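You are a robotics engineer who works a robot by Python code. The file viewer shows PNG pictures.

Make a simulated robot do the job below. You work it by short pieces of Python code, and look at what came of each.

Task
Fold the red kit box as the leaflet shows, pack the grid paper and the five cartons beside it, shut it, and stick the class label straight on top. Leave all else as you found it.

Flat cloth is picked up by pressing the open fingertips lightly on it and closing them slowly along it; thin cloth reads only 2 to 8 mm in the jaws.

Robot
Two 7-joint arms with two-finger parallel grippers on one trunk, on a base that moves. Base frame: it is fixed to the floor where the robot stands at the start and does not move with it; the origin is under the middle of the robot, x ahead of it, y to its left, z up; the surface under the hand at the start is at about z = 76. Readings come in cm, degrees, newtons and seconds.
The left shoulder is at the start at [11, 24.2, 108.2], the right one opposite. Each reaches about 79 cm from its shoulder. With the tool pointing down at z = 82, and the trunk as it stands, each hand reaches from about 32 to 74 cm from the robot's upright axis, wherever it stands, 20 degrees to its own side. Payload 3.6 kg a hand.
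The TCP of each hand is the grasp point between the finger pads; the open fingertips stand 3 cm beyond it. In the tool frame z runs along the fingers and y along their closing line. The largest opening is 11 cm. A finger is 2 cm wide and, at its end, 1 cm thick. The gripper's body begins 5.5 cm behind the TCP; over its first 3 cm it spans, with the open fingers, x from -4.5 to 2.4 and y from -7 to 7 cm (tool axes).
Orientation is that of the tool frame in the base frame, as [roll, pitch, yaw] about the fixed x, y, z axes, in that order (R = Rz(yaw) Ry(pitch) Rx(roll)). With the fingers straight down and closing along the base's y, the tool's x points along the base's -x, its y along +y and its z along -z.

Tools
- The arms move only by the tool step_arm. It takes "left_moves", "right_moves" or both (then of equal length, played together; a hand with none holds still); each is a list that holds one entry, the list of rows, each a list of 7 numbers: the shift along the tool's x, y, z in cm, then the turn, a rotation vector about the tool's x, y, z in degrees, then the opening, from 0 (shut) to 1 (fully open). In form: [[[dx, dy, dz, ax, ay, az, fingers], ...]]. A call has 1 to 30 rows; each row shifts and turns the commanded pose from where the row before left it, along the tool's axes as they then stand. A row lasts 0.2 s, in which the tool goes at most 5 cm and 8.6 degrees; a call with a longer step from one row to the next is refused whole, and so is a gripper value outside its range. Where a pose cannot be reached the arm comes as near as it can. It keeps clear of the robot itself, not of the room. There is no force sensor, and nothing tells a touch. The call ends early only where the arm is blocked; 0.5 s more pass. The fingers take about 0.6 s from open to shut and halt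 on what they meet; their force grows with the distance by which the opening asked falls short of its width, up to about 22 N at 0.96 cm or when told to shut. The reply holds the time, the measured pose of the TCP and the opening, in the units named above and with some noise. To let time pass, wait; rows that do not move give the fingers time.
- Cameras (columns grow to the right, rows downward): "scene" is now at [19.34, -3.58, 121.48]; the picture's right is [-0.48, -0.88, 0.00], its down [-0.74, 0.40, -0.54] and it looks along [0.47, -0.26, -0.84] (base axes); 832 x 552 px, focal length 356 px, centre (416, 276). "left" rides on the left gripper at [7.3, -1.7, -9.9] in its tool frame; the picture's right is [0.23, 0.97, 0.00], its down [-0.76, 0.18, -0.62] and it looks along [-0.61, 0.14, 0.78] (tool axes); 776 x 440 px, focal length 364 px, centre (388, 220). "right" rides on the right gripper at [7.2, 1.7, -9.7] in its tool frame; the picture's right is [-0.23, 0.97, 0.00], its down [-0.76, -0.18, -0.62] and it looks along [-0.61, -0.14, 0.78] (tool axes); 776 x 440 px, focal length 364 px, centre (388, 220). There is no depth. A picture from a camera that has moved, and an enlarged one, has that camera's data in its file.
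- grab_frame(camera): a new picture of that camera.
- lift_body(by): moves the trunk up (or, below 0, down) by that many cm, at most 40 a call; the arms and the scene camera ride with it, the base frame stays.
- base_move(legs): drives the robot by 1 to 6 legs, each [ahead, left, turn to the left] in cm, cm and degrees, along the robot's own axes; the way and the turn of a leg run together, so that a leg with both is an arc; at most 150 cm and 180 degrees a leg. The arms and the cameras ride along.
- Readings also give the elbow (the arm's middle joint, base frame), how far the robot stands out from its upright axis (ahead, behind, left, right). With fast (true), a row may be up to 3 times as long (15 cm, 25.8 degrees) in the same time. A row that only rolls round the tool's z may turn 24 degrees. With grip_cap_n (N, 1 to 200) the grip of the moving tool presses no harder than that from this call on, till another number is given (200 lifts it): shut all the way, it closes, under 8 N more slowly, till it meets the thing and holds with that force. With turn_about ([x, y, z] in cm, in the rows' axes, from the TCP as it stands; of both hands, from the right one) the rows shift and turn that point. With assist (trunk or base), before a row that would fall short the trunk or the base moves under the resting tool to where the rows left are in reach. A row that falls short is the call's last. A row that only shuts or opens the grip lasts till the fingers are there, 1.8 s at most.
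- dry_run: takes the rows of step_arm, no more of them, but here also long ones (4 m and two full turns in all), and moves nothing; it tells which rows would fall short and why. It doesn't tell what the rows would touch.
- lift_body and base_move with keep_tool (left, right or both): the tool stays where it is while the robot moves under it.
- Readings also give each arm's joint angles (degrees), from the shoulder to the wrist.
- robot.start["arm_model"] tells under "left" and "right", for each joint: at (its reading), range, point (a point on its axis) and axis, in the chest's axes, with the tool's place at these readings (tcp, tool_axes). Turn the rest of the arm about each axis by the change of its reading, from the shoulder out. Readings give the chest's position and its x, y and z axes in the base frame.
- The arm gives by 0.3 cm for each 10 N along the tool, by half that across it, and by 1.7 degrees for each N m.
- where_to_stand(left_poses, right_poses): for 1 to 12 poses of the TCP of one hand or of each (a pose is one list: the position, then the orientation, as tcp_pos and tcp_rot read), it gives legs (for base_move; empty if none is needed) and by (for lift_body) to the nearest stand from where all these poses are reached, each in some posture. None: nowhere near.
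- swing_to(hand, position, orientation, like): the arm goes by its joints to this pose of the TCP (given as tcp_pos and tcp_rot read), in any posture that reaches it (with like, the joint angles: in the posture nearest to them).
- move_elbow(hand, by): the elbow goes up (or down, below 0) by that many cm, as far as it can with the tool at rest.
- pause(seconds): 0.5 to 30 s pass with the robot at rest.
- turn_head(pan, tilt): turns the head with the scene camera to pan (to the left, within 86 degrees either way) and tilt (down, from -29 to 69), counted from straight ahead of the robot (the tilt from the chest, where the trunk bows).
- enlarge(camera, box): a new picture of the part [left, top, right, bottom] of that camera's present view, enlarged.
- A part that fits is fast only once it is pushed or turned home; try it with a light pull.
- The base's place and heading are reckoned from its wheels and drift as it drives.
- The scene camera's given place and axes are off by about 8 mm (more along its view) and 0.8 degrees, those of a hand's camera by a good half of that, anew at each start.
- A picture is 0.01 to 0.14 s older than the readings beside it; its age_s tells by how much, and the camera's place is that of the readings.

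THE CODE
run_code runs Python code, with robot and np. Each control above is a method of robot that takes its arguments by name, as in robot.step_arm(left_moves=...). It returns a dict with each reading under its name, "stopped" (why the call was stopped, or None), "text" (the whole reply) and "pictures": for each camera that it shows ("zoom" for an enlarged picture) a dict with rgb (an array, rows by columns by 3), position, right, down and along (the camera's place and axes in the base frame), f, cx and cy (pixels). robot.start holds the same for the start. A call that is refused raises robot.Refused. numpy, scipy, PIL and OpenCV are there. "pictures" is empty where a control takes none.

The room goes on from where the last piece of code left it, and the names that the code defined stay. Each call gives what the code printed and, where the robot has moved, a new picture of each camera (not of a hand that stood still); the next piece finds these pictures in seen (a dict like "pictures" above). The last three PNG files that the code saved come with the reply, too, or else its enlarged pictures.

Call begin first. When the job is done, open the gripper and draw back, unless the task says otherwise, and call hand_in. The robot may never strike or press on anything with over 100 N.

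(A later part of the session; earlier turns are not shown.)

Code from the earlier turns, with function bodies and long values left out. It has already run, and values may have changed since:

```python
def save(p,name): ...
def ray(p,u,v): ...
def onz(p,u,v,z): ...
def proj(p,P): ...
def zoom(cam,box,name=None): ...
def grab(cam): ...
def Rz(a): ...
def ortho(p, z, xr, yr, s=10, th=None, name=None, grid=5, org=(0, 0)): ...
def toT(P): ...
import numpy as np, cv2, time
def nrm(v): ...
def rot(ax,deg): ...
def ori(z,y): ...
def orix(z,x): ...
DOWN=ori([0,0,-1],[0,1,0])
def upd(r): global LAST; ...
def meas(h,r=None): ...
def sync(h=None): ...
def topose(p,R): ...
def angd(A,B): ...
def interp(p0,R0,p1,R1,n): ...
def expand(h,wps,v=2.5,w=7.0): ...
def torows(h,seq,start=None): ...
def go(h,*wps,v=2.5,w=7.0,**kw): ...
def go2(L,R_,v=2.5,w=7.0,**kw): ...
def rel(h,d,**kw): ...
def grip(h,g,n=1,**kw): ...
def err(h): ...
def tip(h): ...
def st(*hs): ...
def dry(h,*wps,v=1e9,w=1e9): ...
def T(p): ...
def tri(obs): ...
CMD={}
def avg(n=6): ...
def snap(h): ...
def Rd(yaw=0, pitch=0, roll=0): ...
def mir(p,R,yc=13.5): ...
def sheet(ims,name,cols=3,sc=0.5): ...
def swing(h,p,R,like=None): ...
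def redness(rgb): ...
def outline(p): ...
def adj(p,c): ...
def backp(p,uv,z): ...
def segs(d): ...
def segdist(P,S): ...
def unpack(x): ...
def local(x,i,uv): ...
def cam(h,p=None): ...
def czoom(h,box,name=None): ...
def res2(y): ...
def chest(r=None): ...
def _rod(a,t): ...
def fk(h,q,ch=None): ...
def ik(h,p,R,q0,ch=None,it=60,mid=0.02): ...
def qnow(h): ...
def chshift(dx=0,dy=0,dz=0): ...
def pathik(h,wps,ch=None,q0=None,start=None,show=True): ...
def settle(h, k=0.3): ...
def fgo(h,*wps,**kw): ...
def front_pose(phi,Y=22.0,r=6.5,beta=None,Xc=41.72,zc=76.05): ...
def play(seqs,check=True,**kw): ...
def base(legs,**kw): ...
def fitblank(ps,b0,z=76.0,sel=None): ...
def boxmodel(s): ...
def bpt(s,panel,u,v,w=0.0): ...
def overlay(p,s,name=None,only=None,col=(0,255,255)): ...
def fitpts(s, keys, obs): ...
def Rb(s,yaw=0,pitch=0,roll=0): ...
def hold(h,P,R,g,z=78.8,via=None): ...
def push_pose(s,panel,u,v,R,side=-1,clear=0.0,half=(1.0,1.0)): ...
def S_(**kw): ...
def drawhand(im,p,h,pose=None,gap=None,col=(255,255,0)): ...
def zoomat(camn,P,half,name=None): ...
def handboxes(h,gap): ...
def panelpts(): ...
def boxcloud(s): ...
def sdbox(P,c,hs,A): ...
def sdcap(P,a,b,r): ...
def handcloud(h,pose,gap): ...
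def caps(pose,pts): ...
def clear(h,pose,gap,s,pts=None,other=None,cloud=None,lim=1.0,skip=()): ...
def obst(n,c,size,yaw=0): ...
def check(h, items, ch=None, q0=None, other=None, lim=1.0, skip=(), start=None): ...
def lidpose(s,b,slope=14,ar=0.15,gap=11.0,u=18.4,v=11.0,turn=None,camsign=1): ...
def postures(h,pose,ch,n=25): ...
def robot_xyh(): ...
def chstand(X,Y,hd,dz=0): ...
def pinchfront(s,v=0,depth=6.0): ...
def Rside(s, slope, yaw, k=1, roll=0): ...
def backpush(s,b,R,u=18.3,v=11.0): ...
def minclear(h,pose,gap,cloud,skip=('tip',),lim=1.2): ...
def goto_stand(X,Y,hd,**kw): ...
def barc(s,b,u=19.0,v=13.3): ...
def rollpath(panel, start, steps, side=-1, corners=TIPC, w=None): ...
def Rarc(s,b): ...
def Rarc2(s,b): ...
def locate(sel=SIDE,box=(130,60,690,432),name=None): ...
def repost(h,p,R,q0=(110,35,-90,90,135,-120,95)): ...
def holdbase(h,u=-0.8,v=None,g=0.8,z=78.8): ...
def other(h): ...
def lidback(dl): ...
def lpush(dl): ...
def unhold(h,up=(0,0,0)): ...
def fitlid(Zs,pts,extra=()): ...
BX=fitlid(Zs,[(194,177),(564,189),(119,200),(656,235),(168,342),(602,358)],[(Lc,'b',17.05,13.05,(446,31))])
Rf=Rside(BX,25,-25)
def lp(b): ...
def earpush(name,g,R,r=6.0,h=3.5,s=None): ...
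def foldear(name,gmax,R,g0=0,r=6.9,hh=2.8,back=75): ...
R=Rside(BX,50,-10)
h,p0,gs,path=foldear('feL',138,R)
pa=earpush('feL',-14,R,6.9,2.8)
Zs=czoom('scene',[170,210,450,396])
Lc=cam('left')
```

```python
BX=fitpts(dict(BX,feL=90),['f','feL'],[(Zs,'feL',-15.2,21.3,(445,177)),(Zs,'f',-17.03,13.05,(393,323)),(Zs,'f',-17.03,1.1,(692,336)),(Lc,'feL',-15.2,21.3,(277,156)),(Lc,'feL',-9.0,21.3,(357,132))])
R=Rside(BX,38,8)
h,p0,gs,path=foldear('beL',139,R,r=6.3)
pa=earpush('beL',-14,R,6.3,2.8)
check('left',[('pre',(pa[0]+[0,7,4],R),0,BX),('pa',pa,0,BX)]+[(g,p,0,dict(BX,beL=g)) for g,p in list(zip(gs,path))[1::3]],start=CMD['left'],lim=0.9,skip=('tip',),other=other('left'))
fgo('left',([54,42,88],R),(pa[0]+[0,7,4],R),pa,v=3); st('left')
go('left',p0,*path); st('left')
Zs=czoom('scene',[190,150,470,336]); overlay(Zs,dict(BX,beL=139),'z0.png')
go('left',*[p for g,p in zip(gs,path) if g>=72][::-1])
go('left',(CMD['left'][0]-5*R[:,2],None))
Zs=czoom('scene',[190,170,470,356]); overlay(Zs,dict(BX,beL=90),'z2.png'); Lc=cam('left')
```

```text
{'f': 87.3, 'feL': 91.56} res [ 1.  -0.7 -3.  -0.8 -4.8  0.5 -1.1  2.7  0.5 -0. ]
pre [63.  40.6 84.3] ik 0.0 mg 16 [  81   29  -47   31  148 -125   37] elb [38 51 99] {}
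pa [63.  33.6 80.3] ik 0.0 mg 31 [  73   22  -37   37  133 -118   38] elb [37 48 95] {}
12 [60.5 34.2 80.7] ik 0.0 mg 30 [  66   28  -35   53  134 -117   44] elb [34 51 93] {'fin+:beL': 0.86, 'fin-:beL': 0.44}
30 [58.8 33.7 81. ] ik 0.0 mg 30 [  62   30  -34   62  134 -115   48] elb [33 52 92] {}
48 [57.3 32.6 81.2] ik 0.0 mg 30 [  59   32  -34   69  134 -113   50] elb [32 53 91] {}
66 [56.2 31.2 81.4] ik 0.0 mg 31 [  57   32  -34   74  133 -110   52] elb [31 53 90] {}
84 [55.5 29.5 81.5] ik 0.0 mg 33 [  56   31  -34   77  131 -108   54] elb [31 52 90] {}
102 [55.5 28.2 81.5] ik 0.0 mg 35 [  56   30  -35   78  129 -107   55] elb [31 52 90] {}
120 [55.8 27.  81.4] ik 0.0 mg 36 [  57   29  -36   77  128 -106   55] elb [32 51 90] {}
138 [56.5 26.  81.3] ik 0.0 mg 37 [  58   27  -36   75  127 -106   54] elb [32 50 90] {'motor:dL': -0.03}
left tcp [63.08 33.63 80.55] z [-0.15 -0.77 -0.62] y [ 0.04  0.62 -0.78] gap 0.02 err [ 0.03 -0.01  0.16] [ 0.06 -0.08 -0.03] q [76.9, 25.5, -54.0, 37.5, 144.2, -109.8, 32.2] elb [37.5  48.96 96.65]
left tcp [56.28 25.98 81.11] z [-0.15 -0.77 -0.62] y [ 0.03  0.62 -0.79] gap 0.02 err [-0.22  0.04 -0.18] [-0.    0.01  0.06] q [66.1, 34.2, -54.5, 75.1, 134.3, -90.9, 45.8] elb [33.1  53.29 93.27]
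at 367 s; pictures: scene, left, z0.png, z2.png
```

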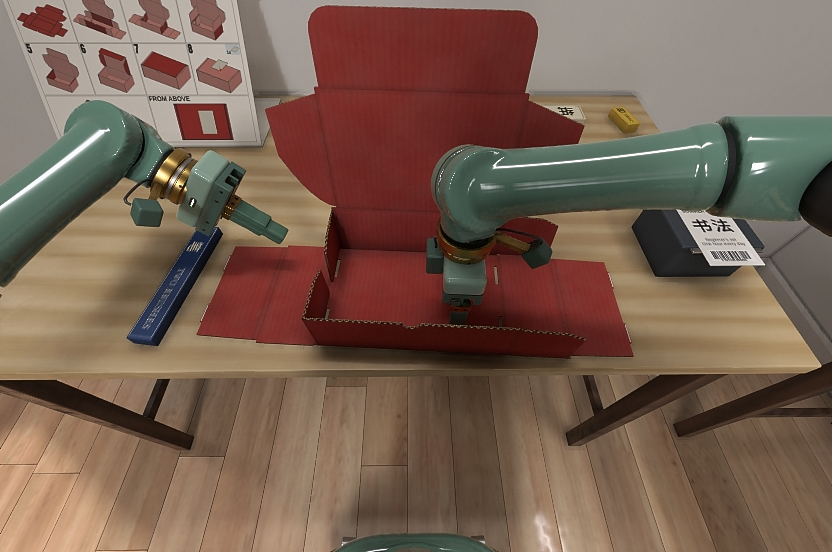

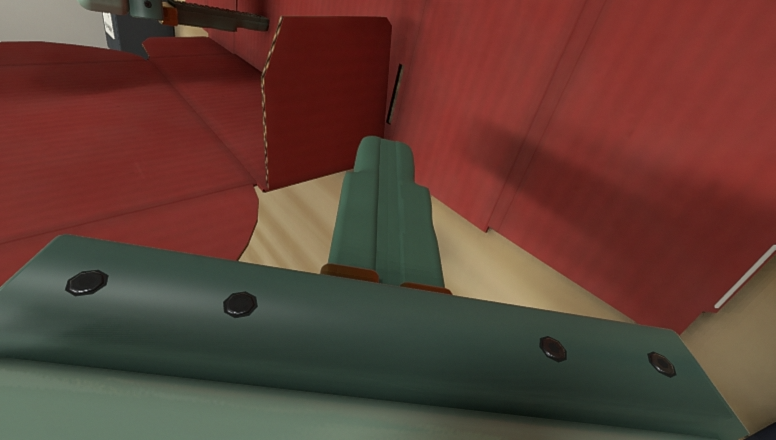

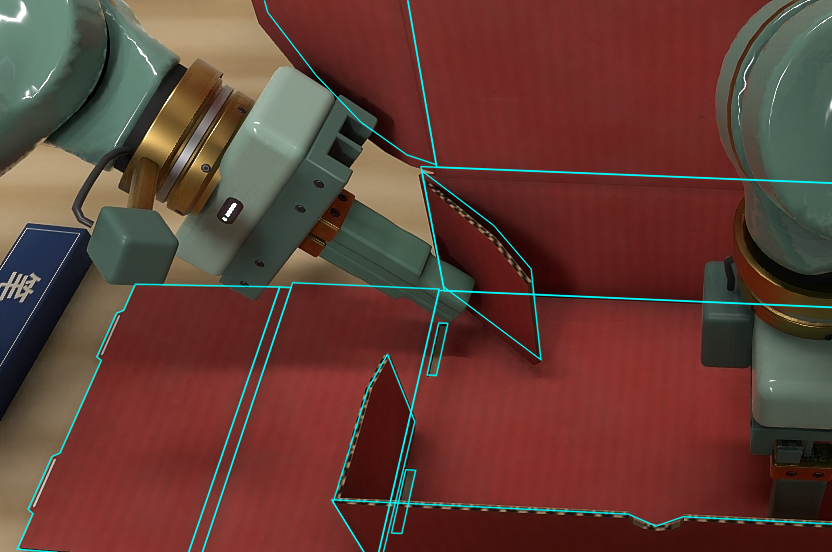

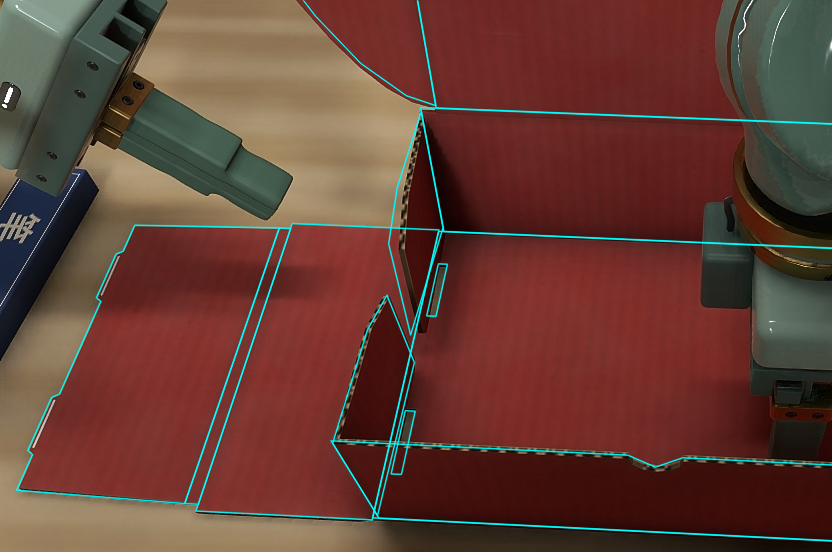

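```python
BX=fitpts(dict(BX,beL=93),['b','beL'],[(Zs,'beL',15.2,21.3,(402,247)),(Zs,'beL',9.0,21.3,(422,333)),(Zs,'b',17.05,13.05,(422,111)),(Lc,'beL',15.2,21.3,(281,16)),(Lc,'b',16.8,13.05,(266,190))])
fgo('left',([50,38,92],Rside(BX,55,0)),([46,38,97],Rb(BX,-30)),v=3)
unhold('right',(-2,-3,3)); fgo('right',([42,-14,97],Rb(BX,30),0.0),v=3)
holdbase('left',v=5)
Zs=locate(name='z0.png')
obst('disp',(59,-31),(12,12.5,9.0))
for name,R,r in (('feR',Rside(BX,50,-10,-1),6.9),('beR',Rside(BX,45,8,-1),6.3)):
    h,p0,gs,path=foldear(name,138,R,r=r); pa=earpush(name,-14,R,r,2.8)
    check('right',[('pre',(pa[0]+[0,-4,6],R),0,BX),('pa',pa,0,BX)]+[(g,p,0,dict(BX,**{name:g})) for g,p in list(zip(gs,path))[1::3]],start=CMD['right'],lim=2.0,skip=('tip','fin'),other=other('right'))
```

```text
{'b': 81.92, 'beL': 94.58} res [ 0.9  0.8  2.   4.  -2.  -2.   4.4  4.1  5.2  4.4]
hold left [49.37 18.   79.38] [ 0.06 -0.14  0.58] [-0.2  -0.09  0.21]
box (array([49.82, 13.08, -3.12]), np.int64(94), np.float64(0.069))
pre [ 36.6 -11.6  87.1] ik 0.0 mg 7 [ 90  91 -93 137 118 -53  53] elb [ 13 -42 108] {}
pa [36.6 -7.6 81.1] ik 0.0 mg 8 [ 77  81 -93 136  96 -42  63] elb [ 17 -41 105] {}
12 [39.6 -8.1 81.2] ik 0.0 mg 14 [ 77  78 -89 130 103 -45  58] elb [ 19 -41 105] {}
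30 [41.5 -7.6 81.3] ik 0.0 mg 17 [ 77  75 -87 127 105 -47  59] elb [ 20 -40 104] {}
48 [43.1 -6.5 81.4] ik 0.0 mg 20 [ 77  71 -85 124 105 -49  61] elb [ 22 -40 103] {}
66 [44.3 -4.9 81.4] ik 0.0 mg 22 [ 76  67 -84 122 103 -50  65] elb [ 24 -39 102] {}
84 [45.  -3.1 81.5] ik 0.0 mg 22 [ 76  64 -83 122 100 -51  69] elb [ 25 -38 101] {}
102 [45.1 -1.7 81.5] ik 0.0 mg 22 [ 75  61 -82 122  98 -52  73] elb [ 26 -37 101] {}
120 [44.7 -0.3 81.4] ik 0.0 mg 21 [ 75  60 -82 123  95 -53  77] elb [ 27 -36 100] {}
138 [44.   0.8 81.4] ik 0.0 mg 20 [ 74  58 -81 124  92 -53  81] elb [ 27 -36 100] {}
pre [ 60.7 -12.5  86.6] ik 0.0 mg 17 [  81   44  -64   63  147 -100   45] elb [ 33 -31 101] {}
pa [60.7 -8.5 80.6] ik 0.0 mg 30 [ 71  37 -54  62 134 -98  43] elb [ 34 -28  96] {}
12 [58.1 -8.8 81. ] ik 0.0 mg 31 [ 66  41 -51  72 133 -96  47] elb [ 31 -30  95] {}
30 [56.4 -8.1 81.3] ik 0.0 mg 32 [ 63  43 -49  78 132 -95  50] elb [ 30 -31  95] {'rail:dR': 1.66}
48 [55.1 -6.9 81.5] ik 0.0 mg 34 [ 61  44 -48  83 130 -93  53] elb [ 29 -31  94] {'rail:dR': 1.58, 'house:dR': 1.67}
66 [54.1 -5.4 81.6] ik 0.0 mg 36 [ 60  44 -48  87 128 -92  55] elb [ 29 -31  94] {'house:dR': 2.0}
84 [53.7 -3.7 81.7] ik 0.0 mg 38 [ 60  43 -48  89 126 -91  58] elb [ 29 -30  93] {'motor:dR': 1.58}
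102 [53.8 -2.4 81.7] ik 0.0 mg 40 [ 60  41 -48  90 124 -90  59] elb [ 30 -30  93] {'motor:dR': 0.68, 'flange:dR': 1.51}
120 [54.2 -1.3 81.6] ik 0.0 mg 41 [ 60  39 -48  89 123 -90  60] elb [ 30 -29  92] {'motor:dR': -0.08, 'house:dR': 1.76, 'flange:dR': 0.88}
138 [55.  -0.3 81.5] ik 0.0 mg 42 [ 61  37 -48  86 122 -91  60] elb [ 31 -28  92] {'rail:lid': 1.81, 'rail:dR': 1.33, 'motor:dR': -0.85, 'house:dR': 0.98, 'flange:dR': 0.08}
at 379 s; pictures: scene, right, left, z0.png
```

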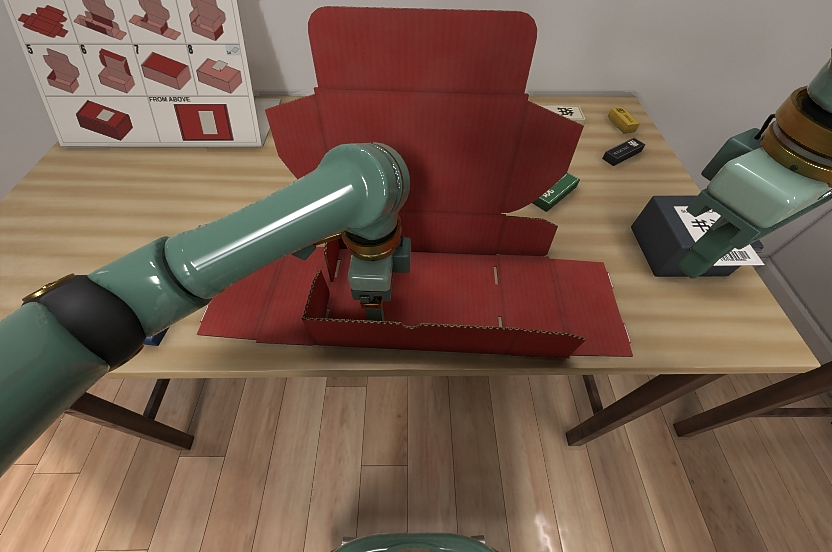

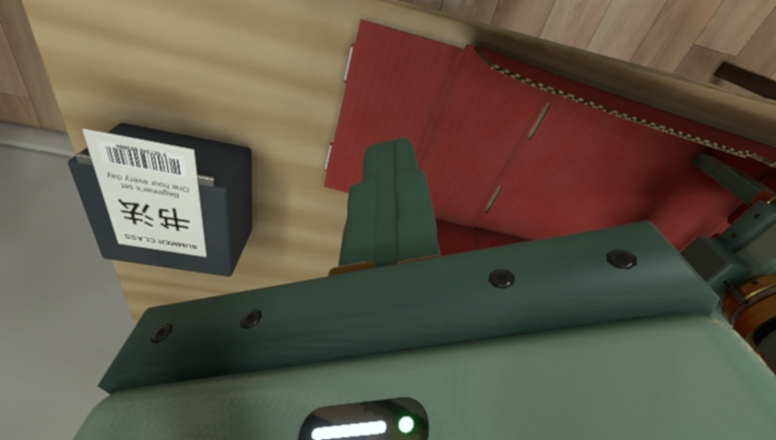

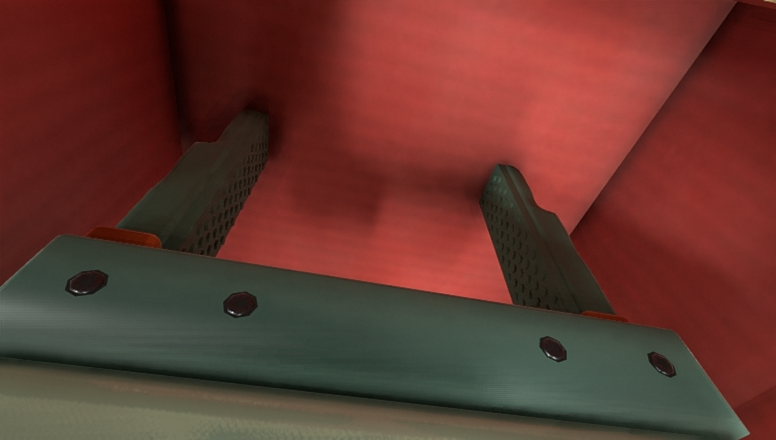

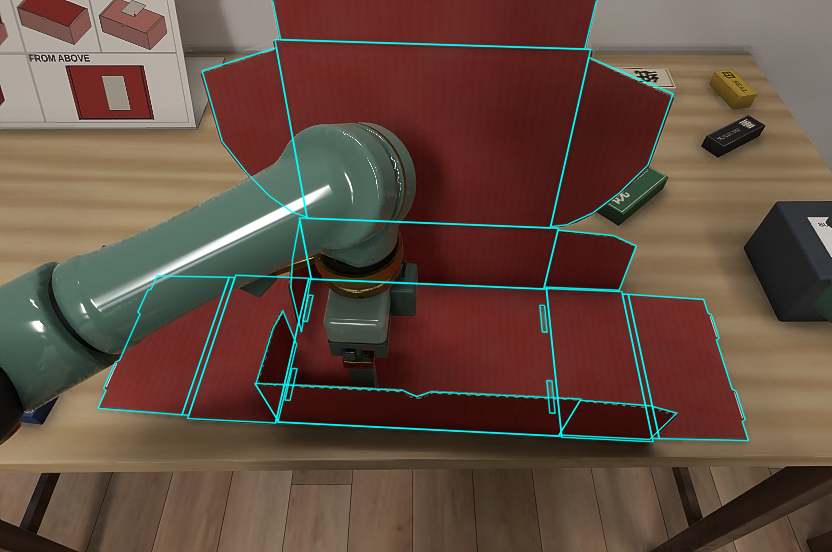

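```python
R=Rside(BX,50,-10,-1)
h,p0,gs,path=foldear('feR',138,R); pa=earpush('feR',-14,R,6.9,2.8)
fgo('right',([39,-14,93],Rside(BX,70,-10,-1)),(pa[0]+[0,-4,5],R),pa,v=3)
go('right',p0,*path); 
go('right',*[p for g,p in zip(gs,path) if g>=72][::-1])
go('right',(CMD['right'][0]-6*R[:,2],None))
Zs1=czoom('scene',[400,210,680,396]); overlay(Zs1,dict(BX,feR=90),'z0.png'); Rc1=cam('right')
Rg=lambda g: Rside(BX,43,np.interp(g,[0,40,138],[8,5,-10]),-1)
p0=earpush('beR',0,Rg(0),6.3,2.8); gs=list(range(6,137,6))+[137]
path,L=rollpath('beR',(dict(BX,beR=0),p0),[(dict(BX,beR=g),Rg(g)) for g in gs]); print(L)
pa=earpush('beR',-14,Rg(0),6.3,2.8)
wp=[([52,-13,88],Rg(0)),(pa[0]+[0,-5,5],Rg(0)),pa]
check('right',[('w',p,0,dict(BX,feR=90)) for p in wp]+[(g,p,0,dict(BX,beR=g,feR=90)) for g,p in list(zip(gs,path))[1::4]+[(137,path[-1])]],start=CMD['right'],lim=2.0,skip=('tip','fin'),other=other('right'));
```

```text
[[ 11.1  -15.9   -0.89]
 [ 12.39 -16.93  -0.18]
 [ 10.67 -17.28  -2.12]
 [ 11.97 -18.31  -1.42]]
Traceback (most recent call last):
  File "code67", line 13, in <module>
    check('right',[('w',p,0,dict(BX,feR=90)) for p in wp]+[(g,p,0,dict(BX,beR=g,feR=90)) for g,p in list(zip(gs,path))[1::4]+[(137,path[-1])]],start=CMD['right'],lim=2.0,skip=('tip','fin'),other=other('right'));
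    ~~~~~^^^^^^^^^^^^^^^^^^^^^^^^^^^^^^^^^^^^^^^^^^^^^^^^^^^^^^^^^^^^^^^^^^^^^^^^^^^^^^^^^^^^^^^^^^^^^^^^^^^^^^^^^^^^^^^^^^^^^^^^^^^^^^^^^^^^^^^^^^^^^^^^^^^^^^^^^^^^^^^^^^^^^^^^^^^^^^^^^^^^^^^^^^^^^^^^^^^^^^^^^
AttributeError: 'list' object has no attribute 'round'. Did you mean: 'count'?
at 391 s; pictures: scene, right, z0.png
```

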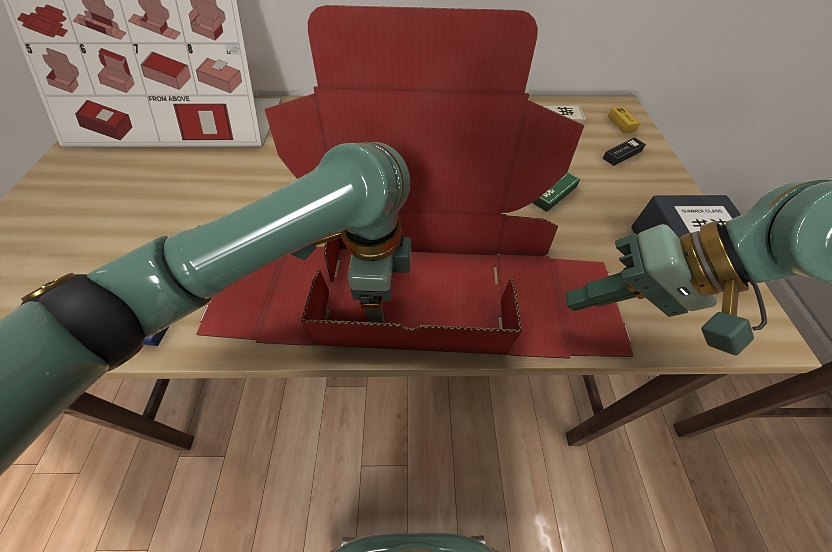

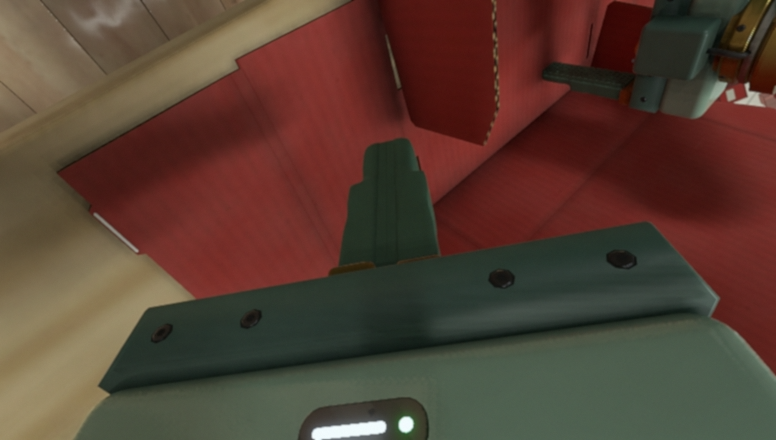

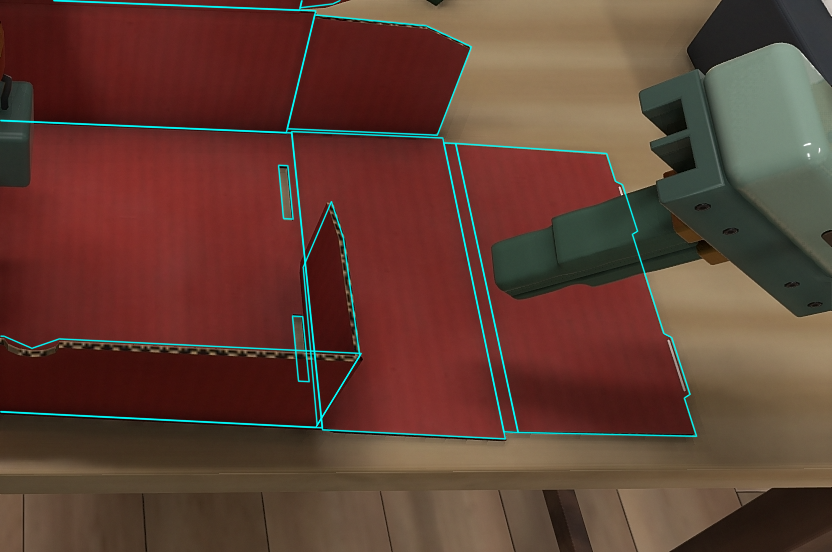

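```python
BX=fitpts(dict(BX,feR=90),['f','feR'],[(Zs1,'feR',-15.2,-21.3,(330,203)),(Zs1,'f',-17.03,-13.05,(357,358)),(Zs1,'f',-17.03,-1.1,(57,345)),(Rc1,'feR',-15.2,-21.3,(486,144)),(Rc1,'feR',-9.0,-21.3,(412,123))])
p0=earpush('beR',0,Rg(0),7.0,2.8)
path,L=rollpath('beR',(dict(BX,beR=0),p0),[(dict(BX,beR=g),Rg(g)) for g in gs])
pa=earpush('beR',-14,Rg(0),7.0,2.8)
wp=[(np.array([52,-13,88.]),Rg(0)),(pa[0]+[0,-4,5],Rg(0)),pa]
check('right',[('w',p,0,BX) for p in wp]+[(g,p,0,dict(BX,beR=g)) for g,p in list(zip(gs,path))[1::4]+[(137,path[-1])]],start=CMD['right'],lim=2.0,skip=('tip','fin'),other=other('right'));
fgo('right',*wp,v=2.5); st('right')
go('right',p0,*path); 
go('right',*[p for g,p in zip(gs,path) if g>=72][::-1])
go('right',(CMD['right'][0]-6*CMD['right'][1][:,2],None))
Zs=czoom('scene',[400,170,680,356]); overlay(Zs,dict(BX,beR=90),'z0.png'); Rc1=cam('right')
```

```text
{'f': 85.88, 'feR': 90.8} res [ 0.2 -0.9  4.8  0.3  2.  -1.3  0.2  1.   1.8  0.9]
w [ 52. -13.  88.] ik 0.0 mg 10 [ 91  64 -87  91 154 -80  38] elb [ 27 -38 105] {}
w [ 60.8 -13.3  85.5] ik 0.0 mg 15 [  80   44  -64   60  149 -101   41] elb [ 33 -31 100] {}
w [60.8 -9.3 80.5] ik 0.0 mg 27 [ 70  37 -53  60 137 -99  41] elb [ 33 -28  96] {}
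12 [57.8 -9.5 81. ] ik 0.0 mg 30 [ 64  42 -48  72 134 -97  46] elb [ 31 -30  94] {}
36 [55.4 -8.4 81.3] ik 0.0 mg 33 [ 59  46 -46  83 131 -92  49] elb [ 29 -32  94] {}
60 [53.5 -6.4 81.6] ik 0.0 mg 39 [ 55  48 -44  92 125 -86  53] elb [ 27 -33  93] {}
84 [52.6 -3.8 81.8] ik 0.0 mg 45 [ 53  47 -44  98 119 -80  57] elb [ 27 -32  92] {}
108 [52.7 -1.7 81.7] ik 0.0 mg 43 [ 53  45 -45 101 112 -76  60] elb [ 27 -32  92] {}
132 [53.6  0.  81.6] ik 0.0 mg 43 [ 53  43 -45 101 106 -74  63] elb [ 27 -31  91] {'motor:dR': 1.83}
137 [53.8  0.3 81.5] ik 0.0 mg 43 [ 53  42 -45 101 105 -74  63] elb [ 28 -30  91] {'motor:dR': 1.62}
right tcp [60.91 -9.47 80.66] z [-0.07  0.73 -0.68] y [0.04 0.69 0.73] gap 0.0 err [ 0.06 -0.13  0.08] [-0.12  0.07  0.12] q [82.6, 41.4, -78.9, 59.8, 151.0, -86.7, 31.7] elb [ 34.54 -29.43  99.65]
at 403 s; pictures: scene, right, z0.png
```

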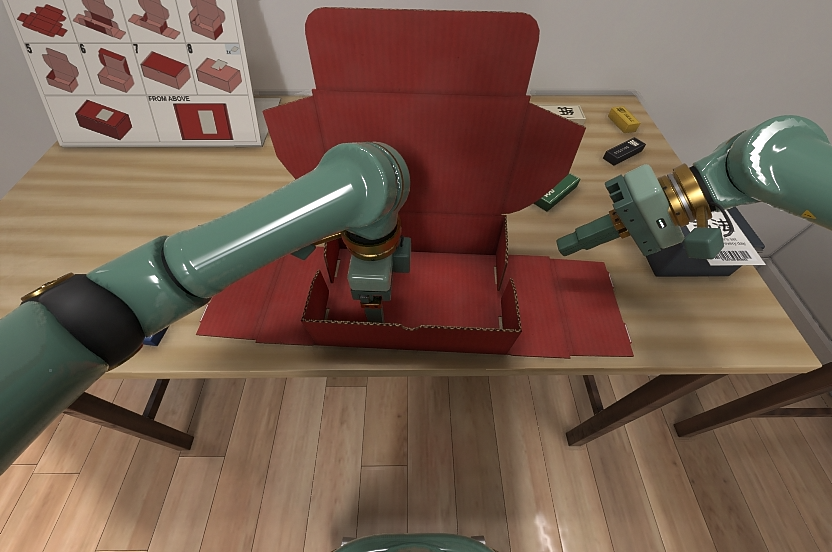

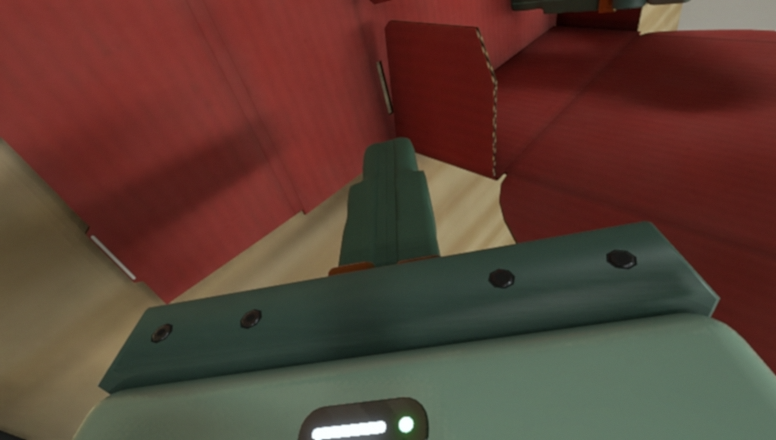

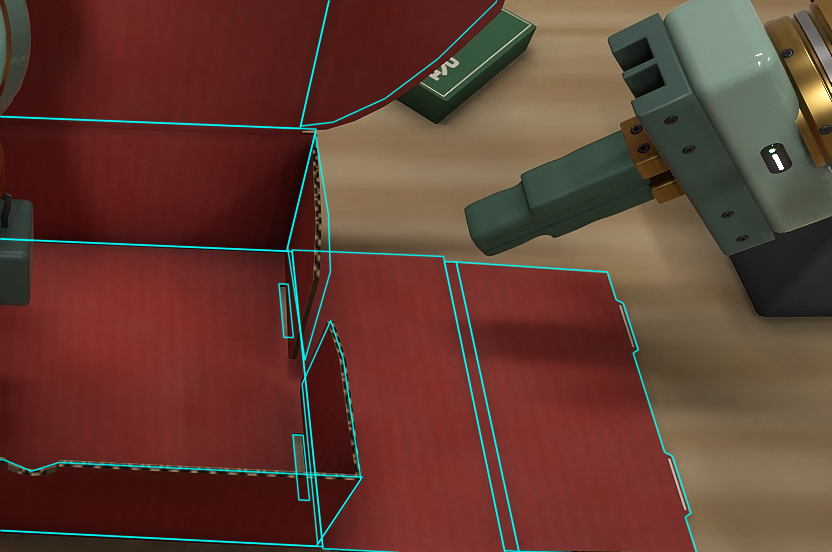

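```python
BX=fitpts(dict(BX,beR=93),['b','beR'],[(Zs,'beR',15.2,-21.3,(315,280)),(Zs,'beR',9.0,-21.3,(293,358)),(Zs,'b',17.05,-13.05,(317,132)),(Rc1,'beR',15.2,-21.3,(480,29)),(Rc1,'b',16.8,-13.05,(495,178))])
TK=0.27
def sidestate(s,n,a,rel): return dict(s,**{'s'+n:a,'p'+n:rel/2,'i'+n:rel/2})
def sideplan(s,n,steps,d0=5.6,u=0.0,yaw=0):
    # steps: (wall angle, fold of inner panel, slope, gap or None, clearance)
    k=1 if n=='L' else -1; out=[]; L=None
    C=np.array([[0,0],[0.85,-0.1]])   # (towards the finger's back, along the finger)
    for a,rel,sl,gap,cl in steps:
        t=sidestate(s,n,a,rel); fr=boxmodel(t)[1]; Rp,tt=fr['i'+n]; R=Rside(s,sl,yaw,k); up=-k*R[:,1]
        V=np.outer(C[:,0],up)+np.outer(C[:,1],R[:,2]); M=V@Rp; i=M[:,2].argmax()
        c=np.array([u,k*(22.35+d0),0.0]) if L is None else L[i].copy()
        c[2]=-TK/2; L=M-M[i]+c; U=Rp@c+tt-V[i]
        if gap is None:
            Rw,tw=fr['s'+n]; nw=-Rw[:,2]; gap=min(11,(TK/2+cl-(U-tw)@nw)/(-up@nw))
        out.append(dict(s=t,pose=(U-3*R[:,2]-up*gap/2,R),gap=gap,a=a,rel=rel,d=abs(c[1])-22.35,low=U-up*gap))
    return out
STEPS=[(a,0.8*(13+0.25*a)*min(1,a/40),np.interp(a,[20,60],[42,36]),np.interp(a,[0,55,85],[0,0,8]),0) for a in range(20,91,5)]
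STEPS+=[(90,rel,np.interp(rel,[30,60,90,120,150,170,180],[37,48,62,74,83,88,90]),8.0 if rel<50 else None,np.interp(rel,[50,90],[0.5,0.0])) for rel in range(36,181,8)]
B1=dict(BX,X=50,Y=9,yaw=0,f=89)
PL_=sideplan(B1,'L',STEPS,d0=6.2)
for e in PL_: print(e['a'],round(e['rel']),'gap %.2f d %.1f'%(e['gap'],e['d']),'low',e['low'][1:]-[9,76],end=' | ')
print()
hp=(bpt(B1,'base',-0.8,-7)+[0,0,3.15],Rd(90)); qr=ik('right',*hp,qnow('right'))[0]
check('left',[((e['a'],round(e['rel'])),e['pose'],e['gap'],e['s']) for e in PL_[::3]+PL_[-1:]],q0=[80,50,-70,90,130,-80,45],other=('right',hp,8.8,fk('right',qr)[2]),lim=1.0,skip=('tip',));
```

```text
{'b': 83.87, 'beR': 94.46} res [ 0.7 -1.7 -2.   4.8 -0.1  0.7 -1.3  1.1 -0.3  2.6]
20 7 gap 0.00 d 6.2 low [27.86  5.27] | 25 10 gap 0.00 d 6.2 low [27.15  6.69] | 30 12 gap 0.00 d 6.2 low [26.26  8.05] | 35 15 gap 0.00 d 6.2 low [25.21  9.33] | 40 18 gap 0.00 d 6.2 low [23.99 10.48] | 45 19 gap 0.00 d 6.2 low [22.88 11.37] | 50 20 gap 0.00 d 6.2 low [21.69 12.16] | 55 21 gap 0.00 d 6.2 low [20.42 12.82] | 60 22 gap 1.33 d 6.2 low [19.89 12.28] | 65 23 gap 2.67 d 6.2 low [19.32 11.63] | 70 24 gap 4.00 d 6.2 low [18.72 10.83] | 75 25 gap 5.33 d 6.2 low [18.1   9.91] | 80 26 gap 6.67 d 6.2 low [17.48  8.85] | 85 27 gap 8.00 d 6.2 low [16.86  7.66] | 90 28 gap 8.00 d 6.2 low [15.48  7.41] | 90 36 gap 8.00 d 5.3 low [15.17  7.31] | 90 44 gap 8.00 d 5.3 low [14.86  7.09] | 90 52 gap 7.10 d 5.3 low [13.96  7.45] | 90 60 gap 7.26 d 5.3 low [13.86  6.98] | 90 68 gap 7.23 d 5.3 low [13.76  6.67] | 90 76 gap 7.12 d 5.3 low [13.66  6.39] | 90 84 gap 6.92 d 5.3 low [13.56  6.12] | 90 92 gap 6.69 d 5.3 low [13.48  5.83] | 90 100 gap 6.48 d 5.3 low [13.48  5.47] | 90 108 gap 6.19 d 5.3 low [13.48  5.15] | 90 116 gap 5.82 d 5.3 low [13.48  4.85] | 90 124 gap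 5.39 d 5.3 low [13.48  4.54] | 90 132 gap 4.91 d 5.3 low [13.48  4.22] | 90 140 gap 4.35 d 5.3 low [13.48  3.94] | 90 148 gap 3.74 d 5.3 low [13.48  3.71] | 90 156 gap 3.08 d 5.3 low [13.48  3.5 ] | 90 164 gap 2.39 d 5.3 low [13.48  3.33] | 90 172 gap 1.66 d 5.3 low [13.48  3.21] | 90 180 gap 0.92 d 5.3 low [13.48  3.14] | 
(20, 7) [50.  39.1 83.3] ik 0.0 mg 25 [ 59  63 -54  97 139 -80  40] elb [23 64 98] {'fin+:iL': 0.93, 'fin-:iL': 0.82}
(35, 15) [50.  36.5 87.2] ik 0.0 mg 25 [ 61  62 -51 101 139 -81  47] elb [24 64 99] {'fin-:iL': 0.84}
(50, 20) [50.  33.1 90. ] ik 0.0 mg 26 [ 63  59 -50 104 138 -80  54] elb [25 63 98] {}
(65, 23) [50.  30.  90.5] ik 0.0 mg 30 [ 63  55 -49 106 134 -78  57] elb [27 62 97] {}
(80, 26) [50.  26.9 89.3] ik 0.0 mg 36 [ 62  51 -50 107 128 -76  60] elb [28 60 96] {}
(90, 36) [50.  24.  88.3] ik 0.0 mg 37 [ 64  47 -53 107 121 -76  66] elb [30 58 95] {}
(90, 60) [50.  22.2 87.6] ik 0.0 mg 36 [ 71  43 -59 108 115 -80  77] elb [32 57 96] {}
(90, 84) [50.  21.1 86.5] ik 0.0 mg 37 [ 77  39 -67 107 112 -88  88] elb [34 55 98] {}
(90, 108) [50.  20.7 85. ] ik 0.0 mg 39 [ 83  34 -73 105 110 -95  96] elb [36 53 99] {}
(90, 132) [50.  20.7 83.7] ik 0.0 mg 41 [  86   31  -79  103  110 -100  101] elb [ 38  51 101] {'fin+:sL': 0.67, 'fin+:pL': 0.91}
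(90, 156) [50.  21.2 82.6] ik 0.0 mg 43 [  89   28  -84  101  111 -104  105] elb [ 39  50 102] {'fin+:sL': 0.29, 'fin+:pL': 0.48, 'fin+:feL': 0.81, 'fin-:iL': 0.96}
(90, 180) [50.  22.  82.1] ik 0.0 mg 44 [  92   27  -89  100  113 -107  108] elb [ 39  49 103] {'fin+:pL': 0.0, 'fin+:iL': 0.65, 'fin+:sL': 0.0, 'fin+:feL': 0.52, 'fin+:beL': 0.96, 'fin-:pL': 0.0, 'fin-:iL': 0.0, 'fin-:sL': 0.65, 'fin-:feL': 0.13, 'fin-:beL': -0.06}
(90, 180) [50.  22.  82.1] ik 0.0 mg 44 [  93   27  -89  100  113 -106  107] elb [ 39  49 103] {'fin+:pL': 0.0, 'fin+:iL': 0.65, 'fin+:sL': 0.0, 'fin+:feL': 0.52, 'fin+:beL': 0.96, 'fin-:pL': 0.0, 'fin-:iL': 0.0, 'fin-:sL': 0.65, 'fin-:feL': 0.13, 'fin-:beL': -0.06}
at 403 s; pictures: none, as the robot has not moved
```

```python
def nudge_ear(name,g):
    h='left' if name[2]=='L' else 'right'; k=1 if h=='left' else -1; R=Rb(BX,0,8)
    f=lambda g: push_pose(dict(BX,**{name:g}),name,8.7+4.0,k*(13.05+6.3),R,side=1)
    a=f(110); check(h,[('a',a,0,BX),('g',f(g),0,dict(BX,**{name:g}))],other=other(h),start=CMD[h],lim=1.0,skip=('tip',))
    fgo(h,(a[0]+[-3,3*k,12],R,0.0),v=3); fgo(h,(a[0]+[0,0,7],R),a,v=2)
    go(h,f(97),f(g),v=0.3); go(h,f(105),v=0.6); fgo(h,(a[0]+[-1,0,8],R),(a[0]+[-6,9*k,14],R),v=3)
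    BX[name]=g+0.5
fgo('right',([48,-10,94],Rside(BX,65,-10,-1)),v=3)
nudge_ear('beR',90)
unhold('left',(-2,4,3)); fgo('left',([45,34,97],Rb(BX,0,8),0.0),v=3)
holdbase('right',v=-6)
nudge_ear('beL',90)
Zs=locate(box=(170,150,640,462),name='z0.png')
```

```text
a [52.6  3.3 83.7] ik 0.0 mg 42 [ 99  29 -95 102 106 -99 108] elb [ 39 -23 106] {}
g [51.6  1.1 83.8] ik 0.0 mg 38 [ 99  33 -95 106 106 -99 108] elb [ 38 -25 106] {'fin+:beR': 1.0, 'fin-:beR': -0.39}
hold right [48.78  6.96 79.28] [ 0.09 -0.17  0.48] [-0.1   0.01 -0.08]
a [53.6 22.5 83.7] ik 0.0 mg 45 [  93   27  -88   99  105 -104  102] elb [ 39  49 103] {}
g [52.9 24.8 83.8] ik 0.0 mg 41 [  94   31  -88  103  106 -104  101] elb [ 38  51 104] {'fin+:beL': -0.39, 'fin-:beL': 1.0}
box (array([49.82, 13.1 , -3.11]), np.int64(147), np.float64(0.063))
at 432 s; pictures: scene, right, left, z0.png
```

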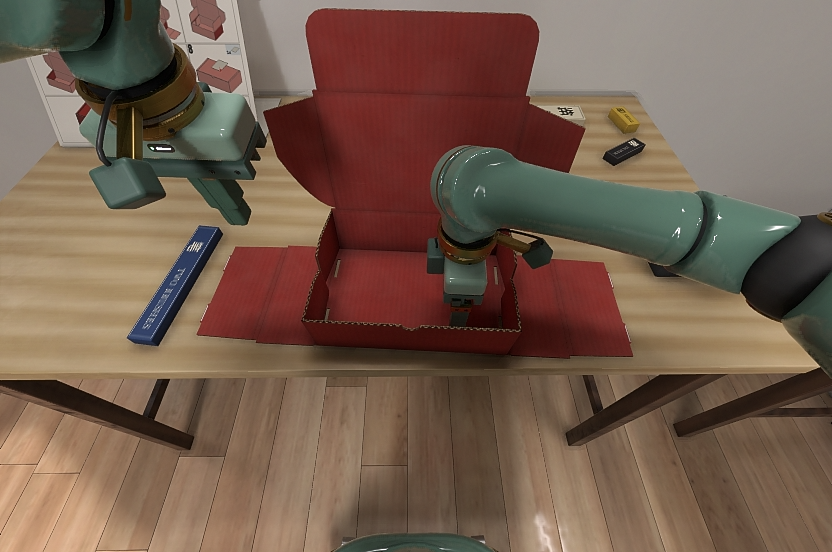

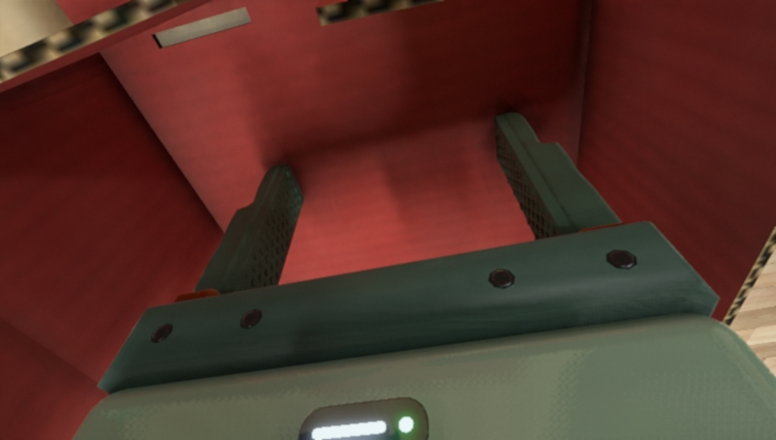

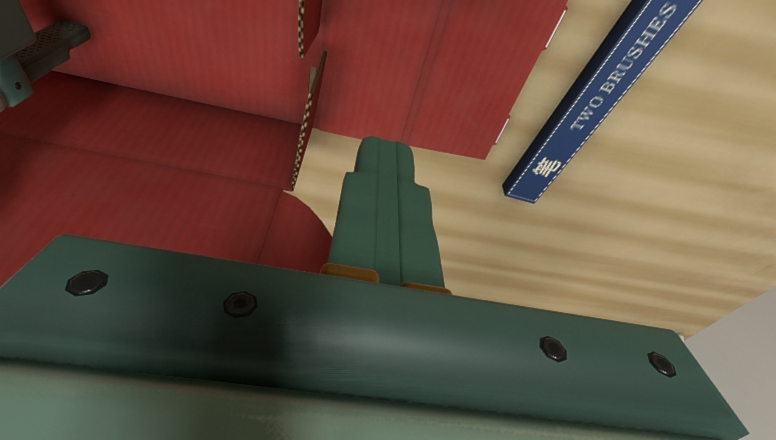

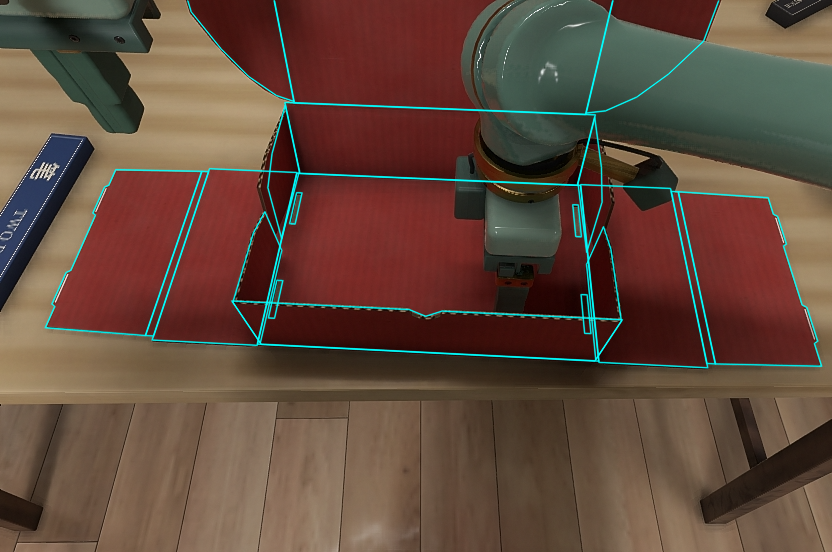

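```python
BX.update(beL=85,beR=85)
def pinchf(s,k,v=0,depth=6.0):
    Rp,t=boxmodel(s)[1]['f']; P=Rp@np.array([-17.03+depth,v,0])+t
    R=orix(Rp[:,0],k*Rp[:,1]); return P-3*R[:,2],R
go('right',(CMD['right'][0]+[0,0,2],None),v=1); fgo('right',(CMD['right'][0]+[0,0,9],None),v=3)
pf=pinchf(BX,-1,v=-2)
fgo('right',(pf[0]+[0,0,9],pf[1],0.3)); fgo('right',(pf[0]+[0,0,7],pf[1]))
go('right',pf); grip('right',0.0); st('right')
B1=dict(BX,X=50,Y=9.0,yaw=0,f=88.5)
p1=pinchf(B1,-1,v=-2)
go('right',(pf[0]+[0,0,0.3],pf[1]),(p1[0]+[0,0,0.3],p1[1]),v=0.6,w=1.0)
def rolled(pose,s,ang,k,up=0.6):
    c=bpt(s,'base',0,-k*13.35); Q=rot(rot([0,0,1],s['yaw'])[:,0],k*ang); return c+Q@(pose[0]-c)+[0,0,up],Q@pose[1]
go('right',rolled(p1,B1,8,1),v=0.5,w=1.5)
R=Rside(B1,42,0); tp=np.array([50,9+28.0,77.7]); pl=(tp-3*R[:,2],R)
fgo('left',([47,46,92],Rside(B1,60,0)),(pl[0]+[0,5,4],R),v=3); st()
Lc=cam('left'); Zs=czoom('scene',[150,170,450,369]); overlay(Zs,dict(B1,roll=8,dz=2.1),'z0.png');
```

```text
right tcp [40.6  11.6  81.46] z [ 0.07 -0.   -1.  ] y [-1.    0.06 -0.07] gap 0.26 err [-0.04  0.    0.01] [ 0.1  -0.09 -0.09] q [87.7, 17.5, -89.9, 114.9, 107.0, -113.5, 47.3] elb [ 40.29 -17.44  99.96]
left tcp [49.83 44.19 83.85] z [ 0.01 -0.74 -0.67] y [-0.    0.67 -0.74] gap 0.0 err [-0.12 -0.03  0.1 ] [-0.   -0.    0.28] q [67.8, 69.5, -65.2, 92.3, 148.5, -80.4, 30.6] elb [ 21.98  65.68 102.  ]
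right tcp [41.33  6.14 83.67] z [ 0.03  0.14 -0.99] y [-1.    0.   -0.03] gap 0.25 err [ 0.17 -0.01  0.08] [-0.2  -0.1  -0.01] q [84.0, 32.4, -81.1, 123.3, 107.9, -108.6, 33.4] elb [ 36.92 -25.06  99.22]
at 445 s; pictures: scene, right, left, z0.png
```

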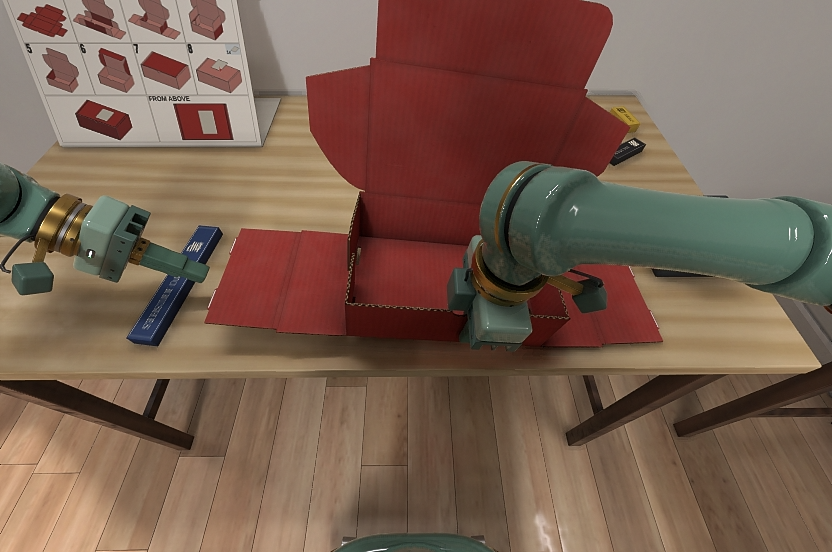

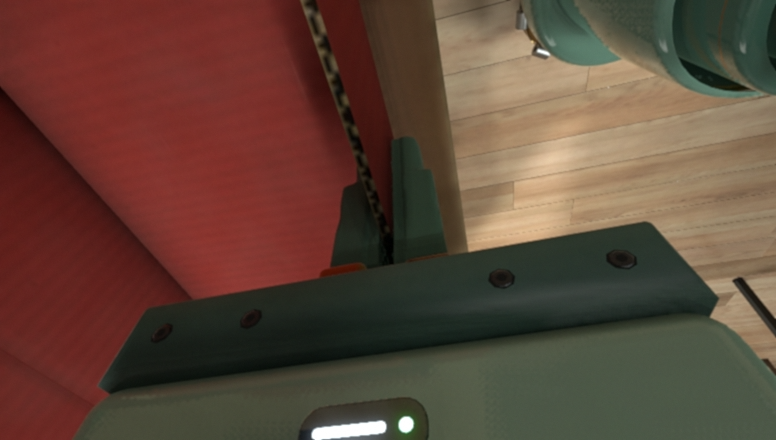

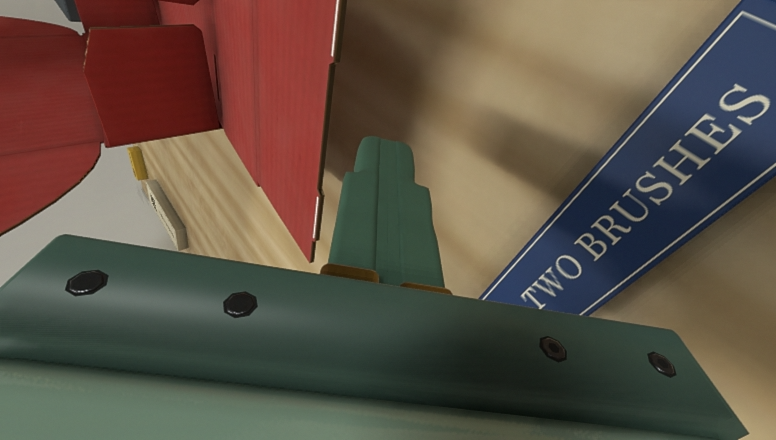

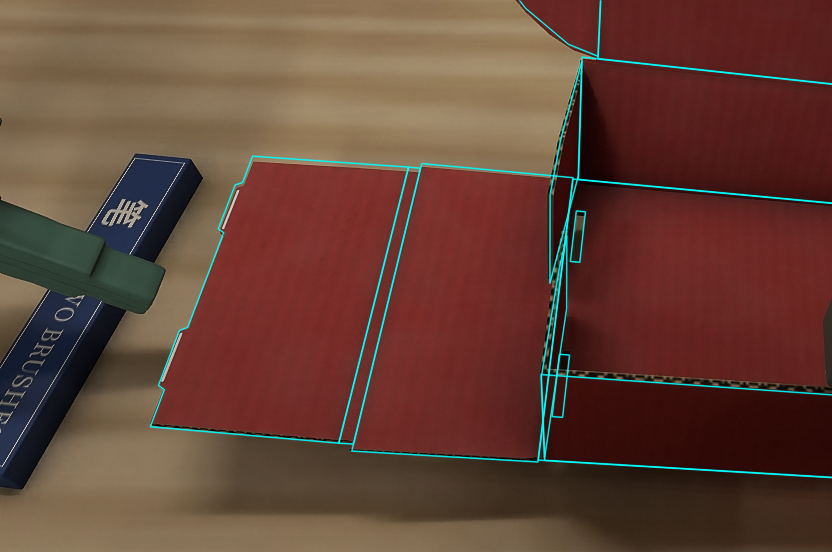

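```python
go('left',(pl[0]+[0,3.0,1.3],R),(pl[0]+[0,0,0.2],R),v=0.8)
go('right',(p1[0]+[0,0,0.1],p1[1]),v=0.4,w=1.2); 
grip('right',0.3); go('right',(p1[0]+[0,0,9],p1[1]))
BX=dict(B1,sL=15)
Zs=czoom('scene',[170,120,690,465]); overlay(Zs,BX,'z0.png')
P=bpt(BX,'base',-0.5,-6); Rh=Rb(BX,90)
fgo('right',([P[0],P[1],91],Rh,0.8)); fgo('right',([P[0],P[1],82],Rh)); go('right',([P[0],P[1],78.7],Rh),v=0.4); st()
Zs=locate(box=(170,120,690,465),name='z1.png')
```

```text
left tcp [49.94 39.28 79.93] z [-0.   -0.74 -0.67] y [ 0.    0.67 -0.74] gap 0.0 err [-0.06  0.05  0.02] [ 0.   0.  -0.1] q [64.7, 63.5, -66.5, 93.7, 140.6, -72.4, 30.9] elb [23.88 64.47 99.29]
right tcp [49.61  2.99 79.31] z [ 0.   -0.01 -1.  ] y [-1. -0. -0.] gap 8.74 err [ 0.11 -0.01  0.61] [-0.3 -0.   0.1] q [81.5, 28.6, -80.1, 101.5, 107.5, -113.3, 17.7] elb [ 37.36 -23.53  97.73]
box (array([50.21,  8.46, -0.05]), np.int64(40), np.float64(0.013))
at 455 s; pictures: scene, right, left, z0.png, z1.png
```

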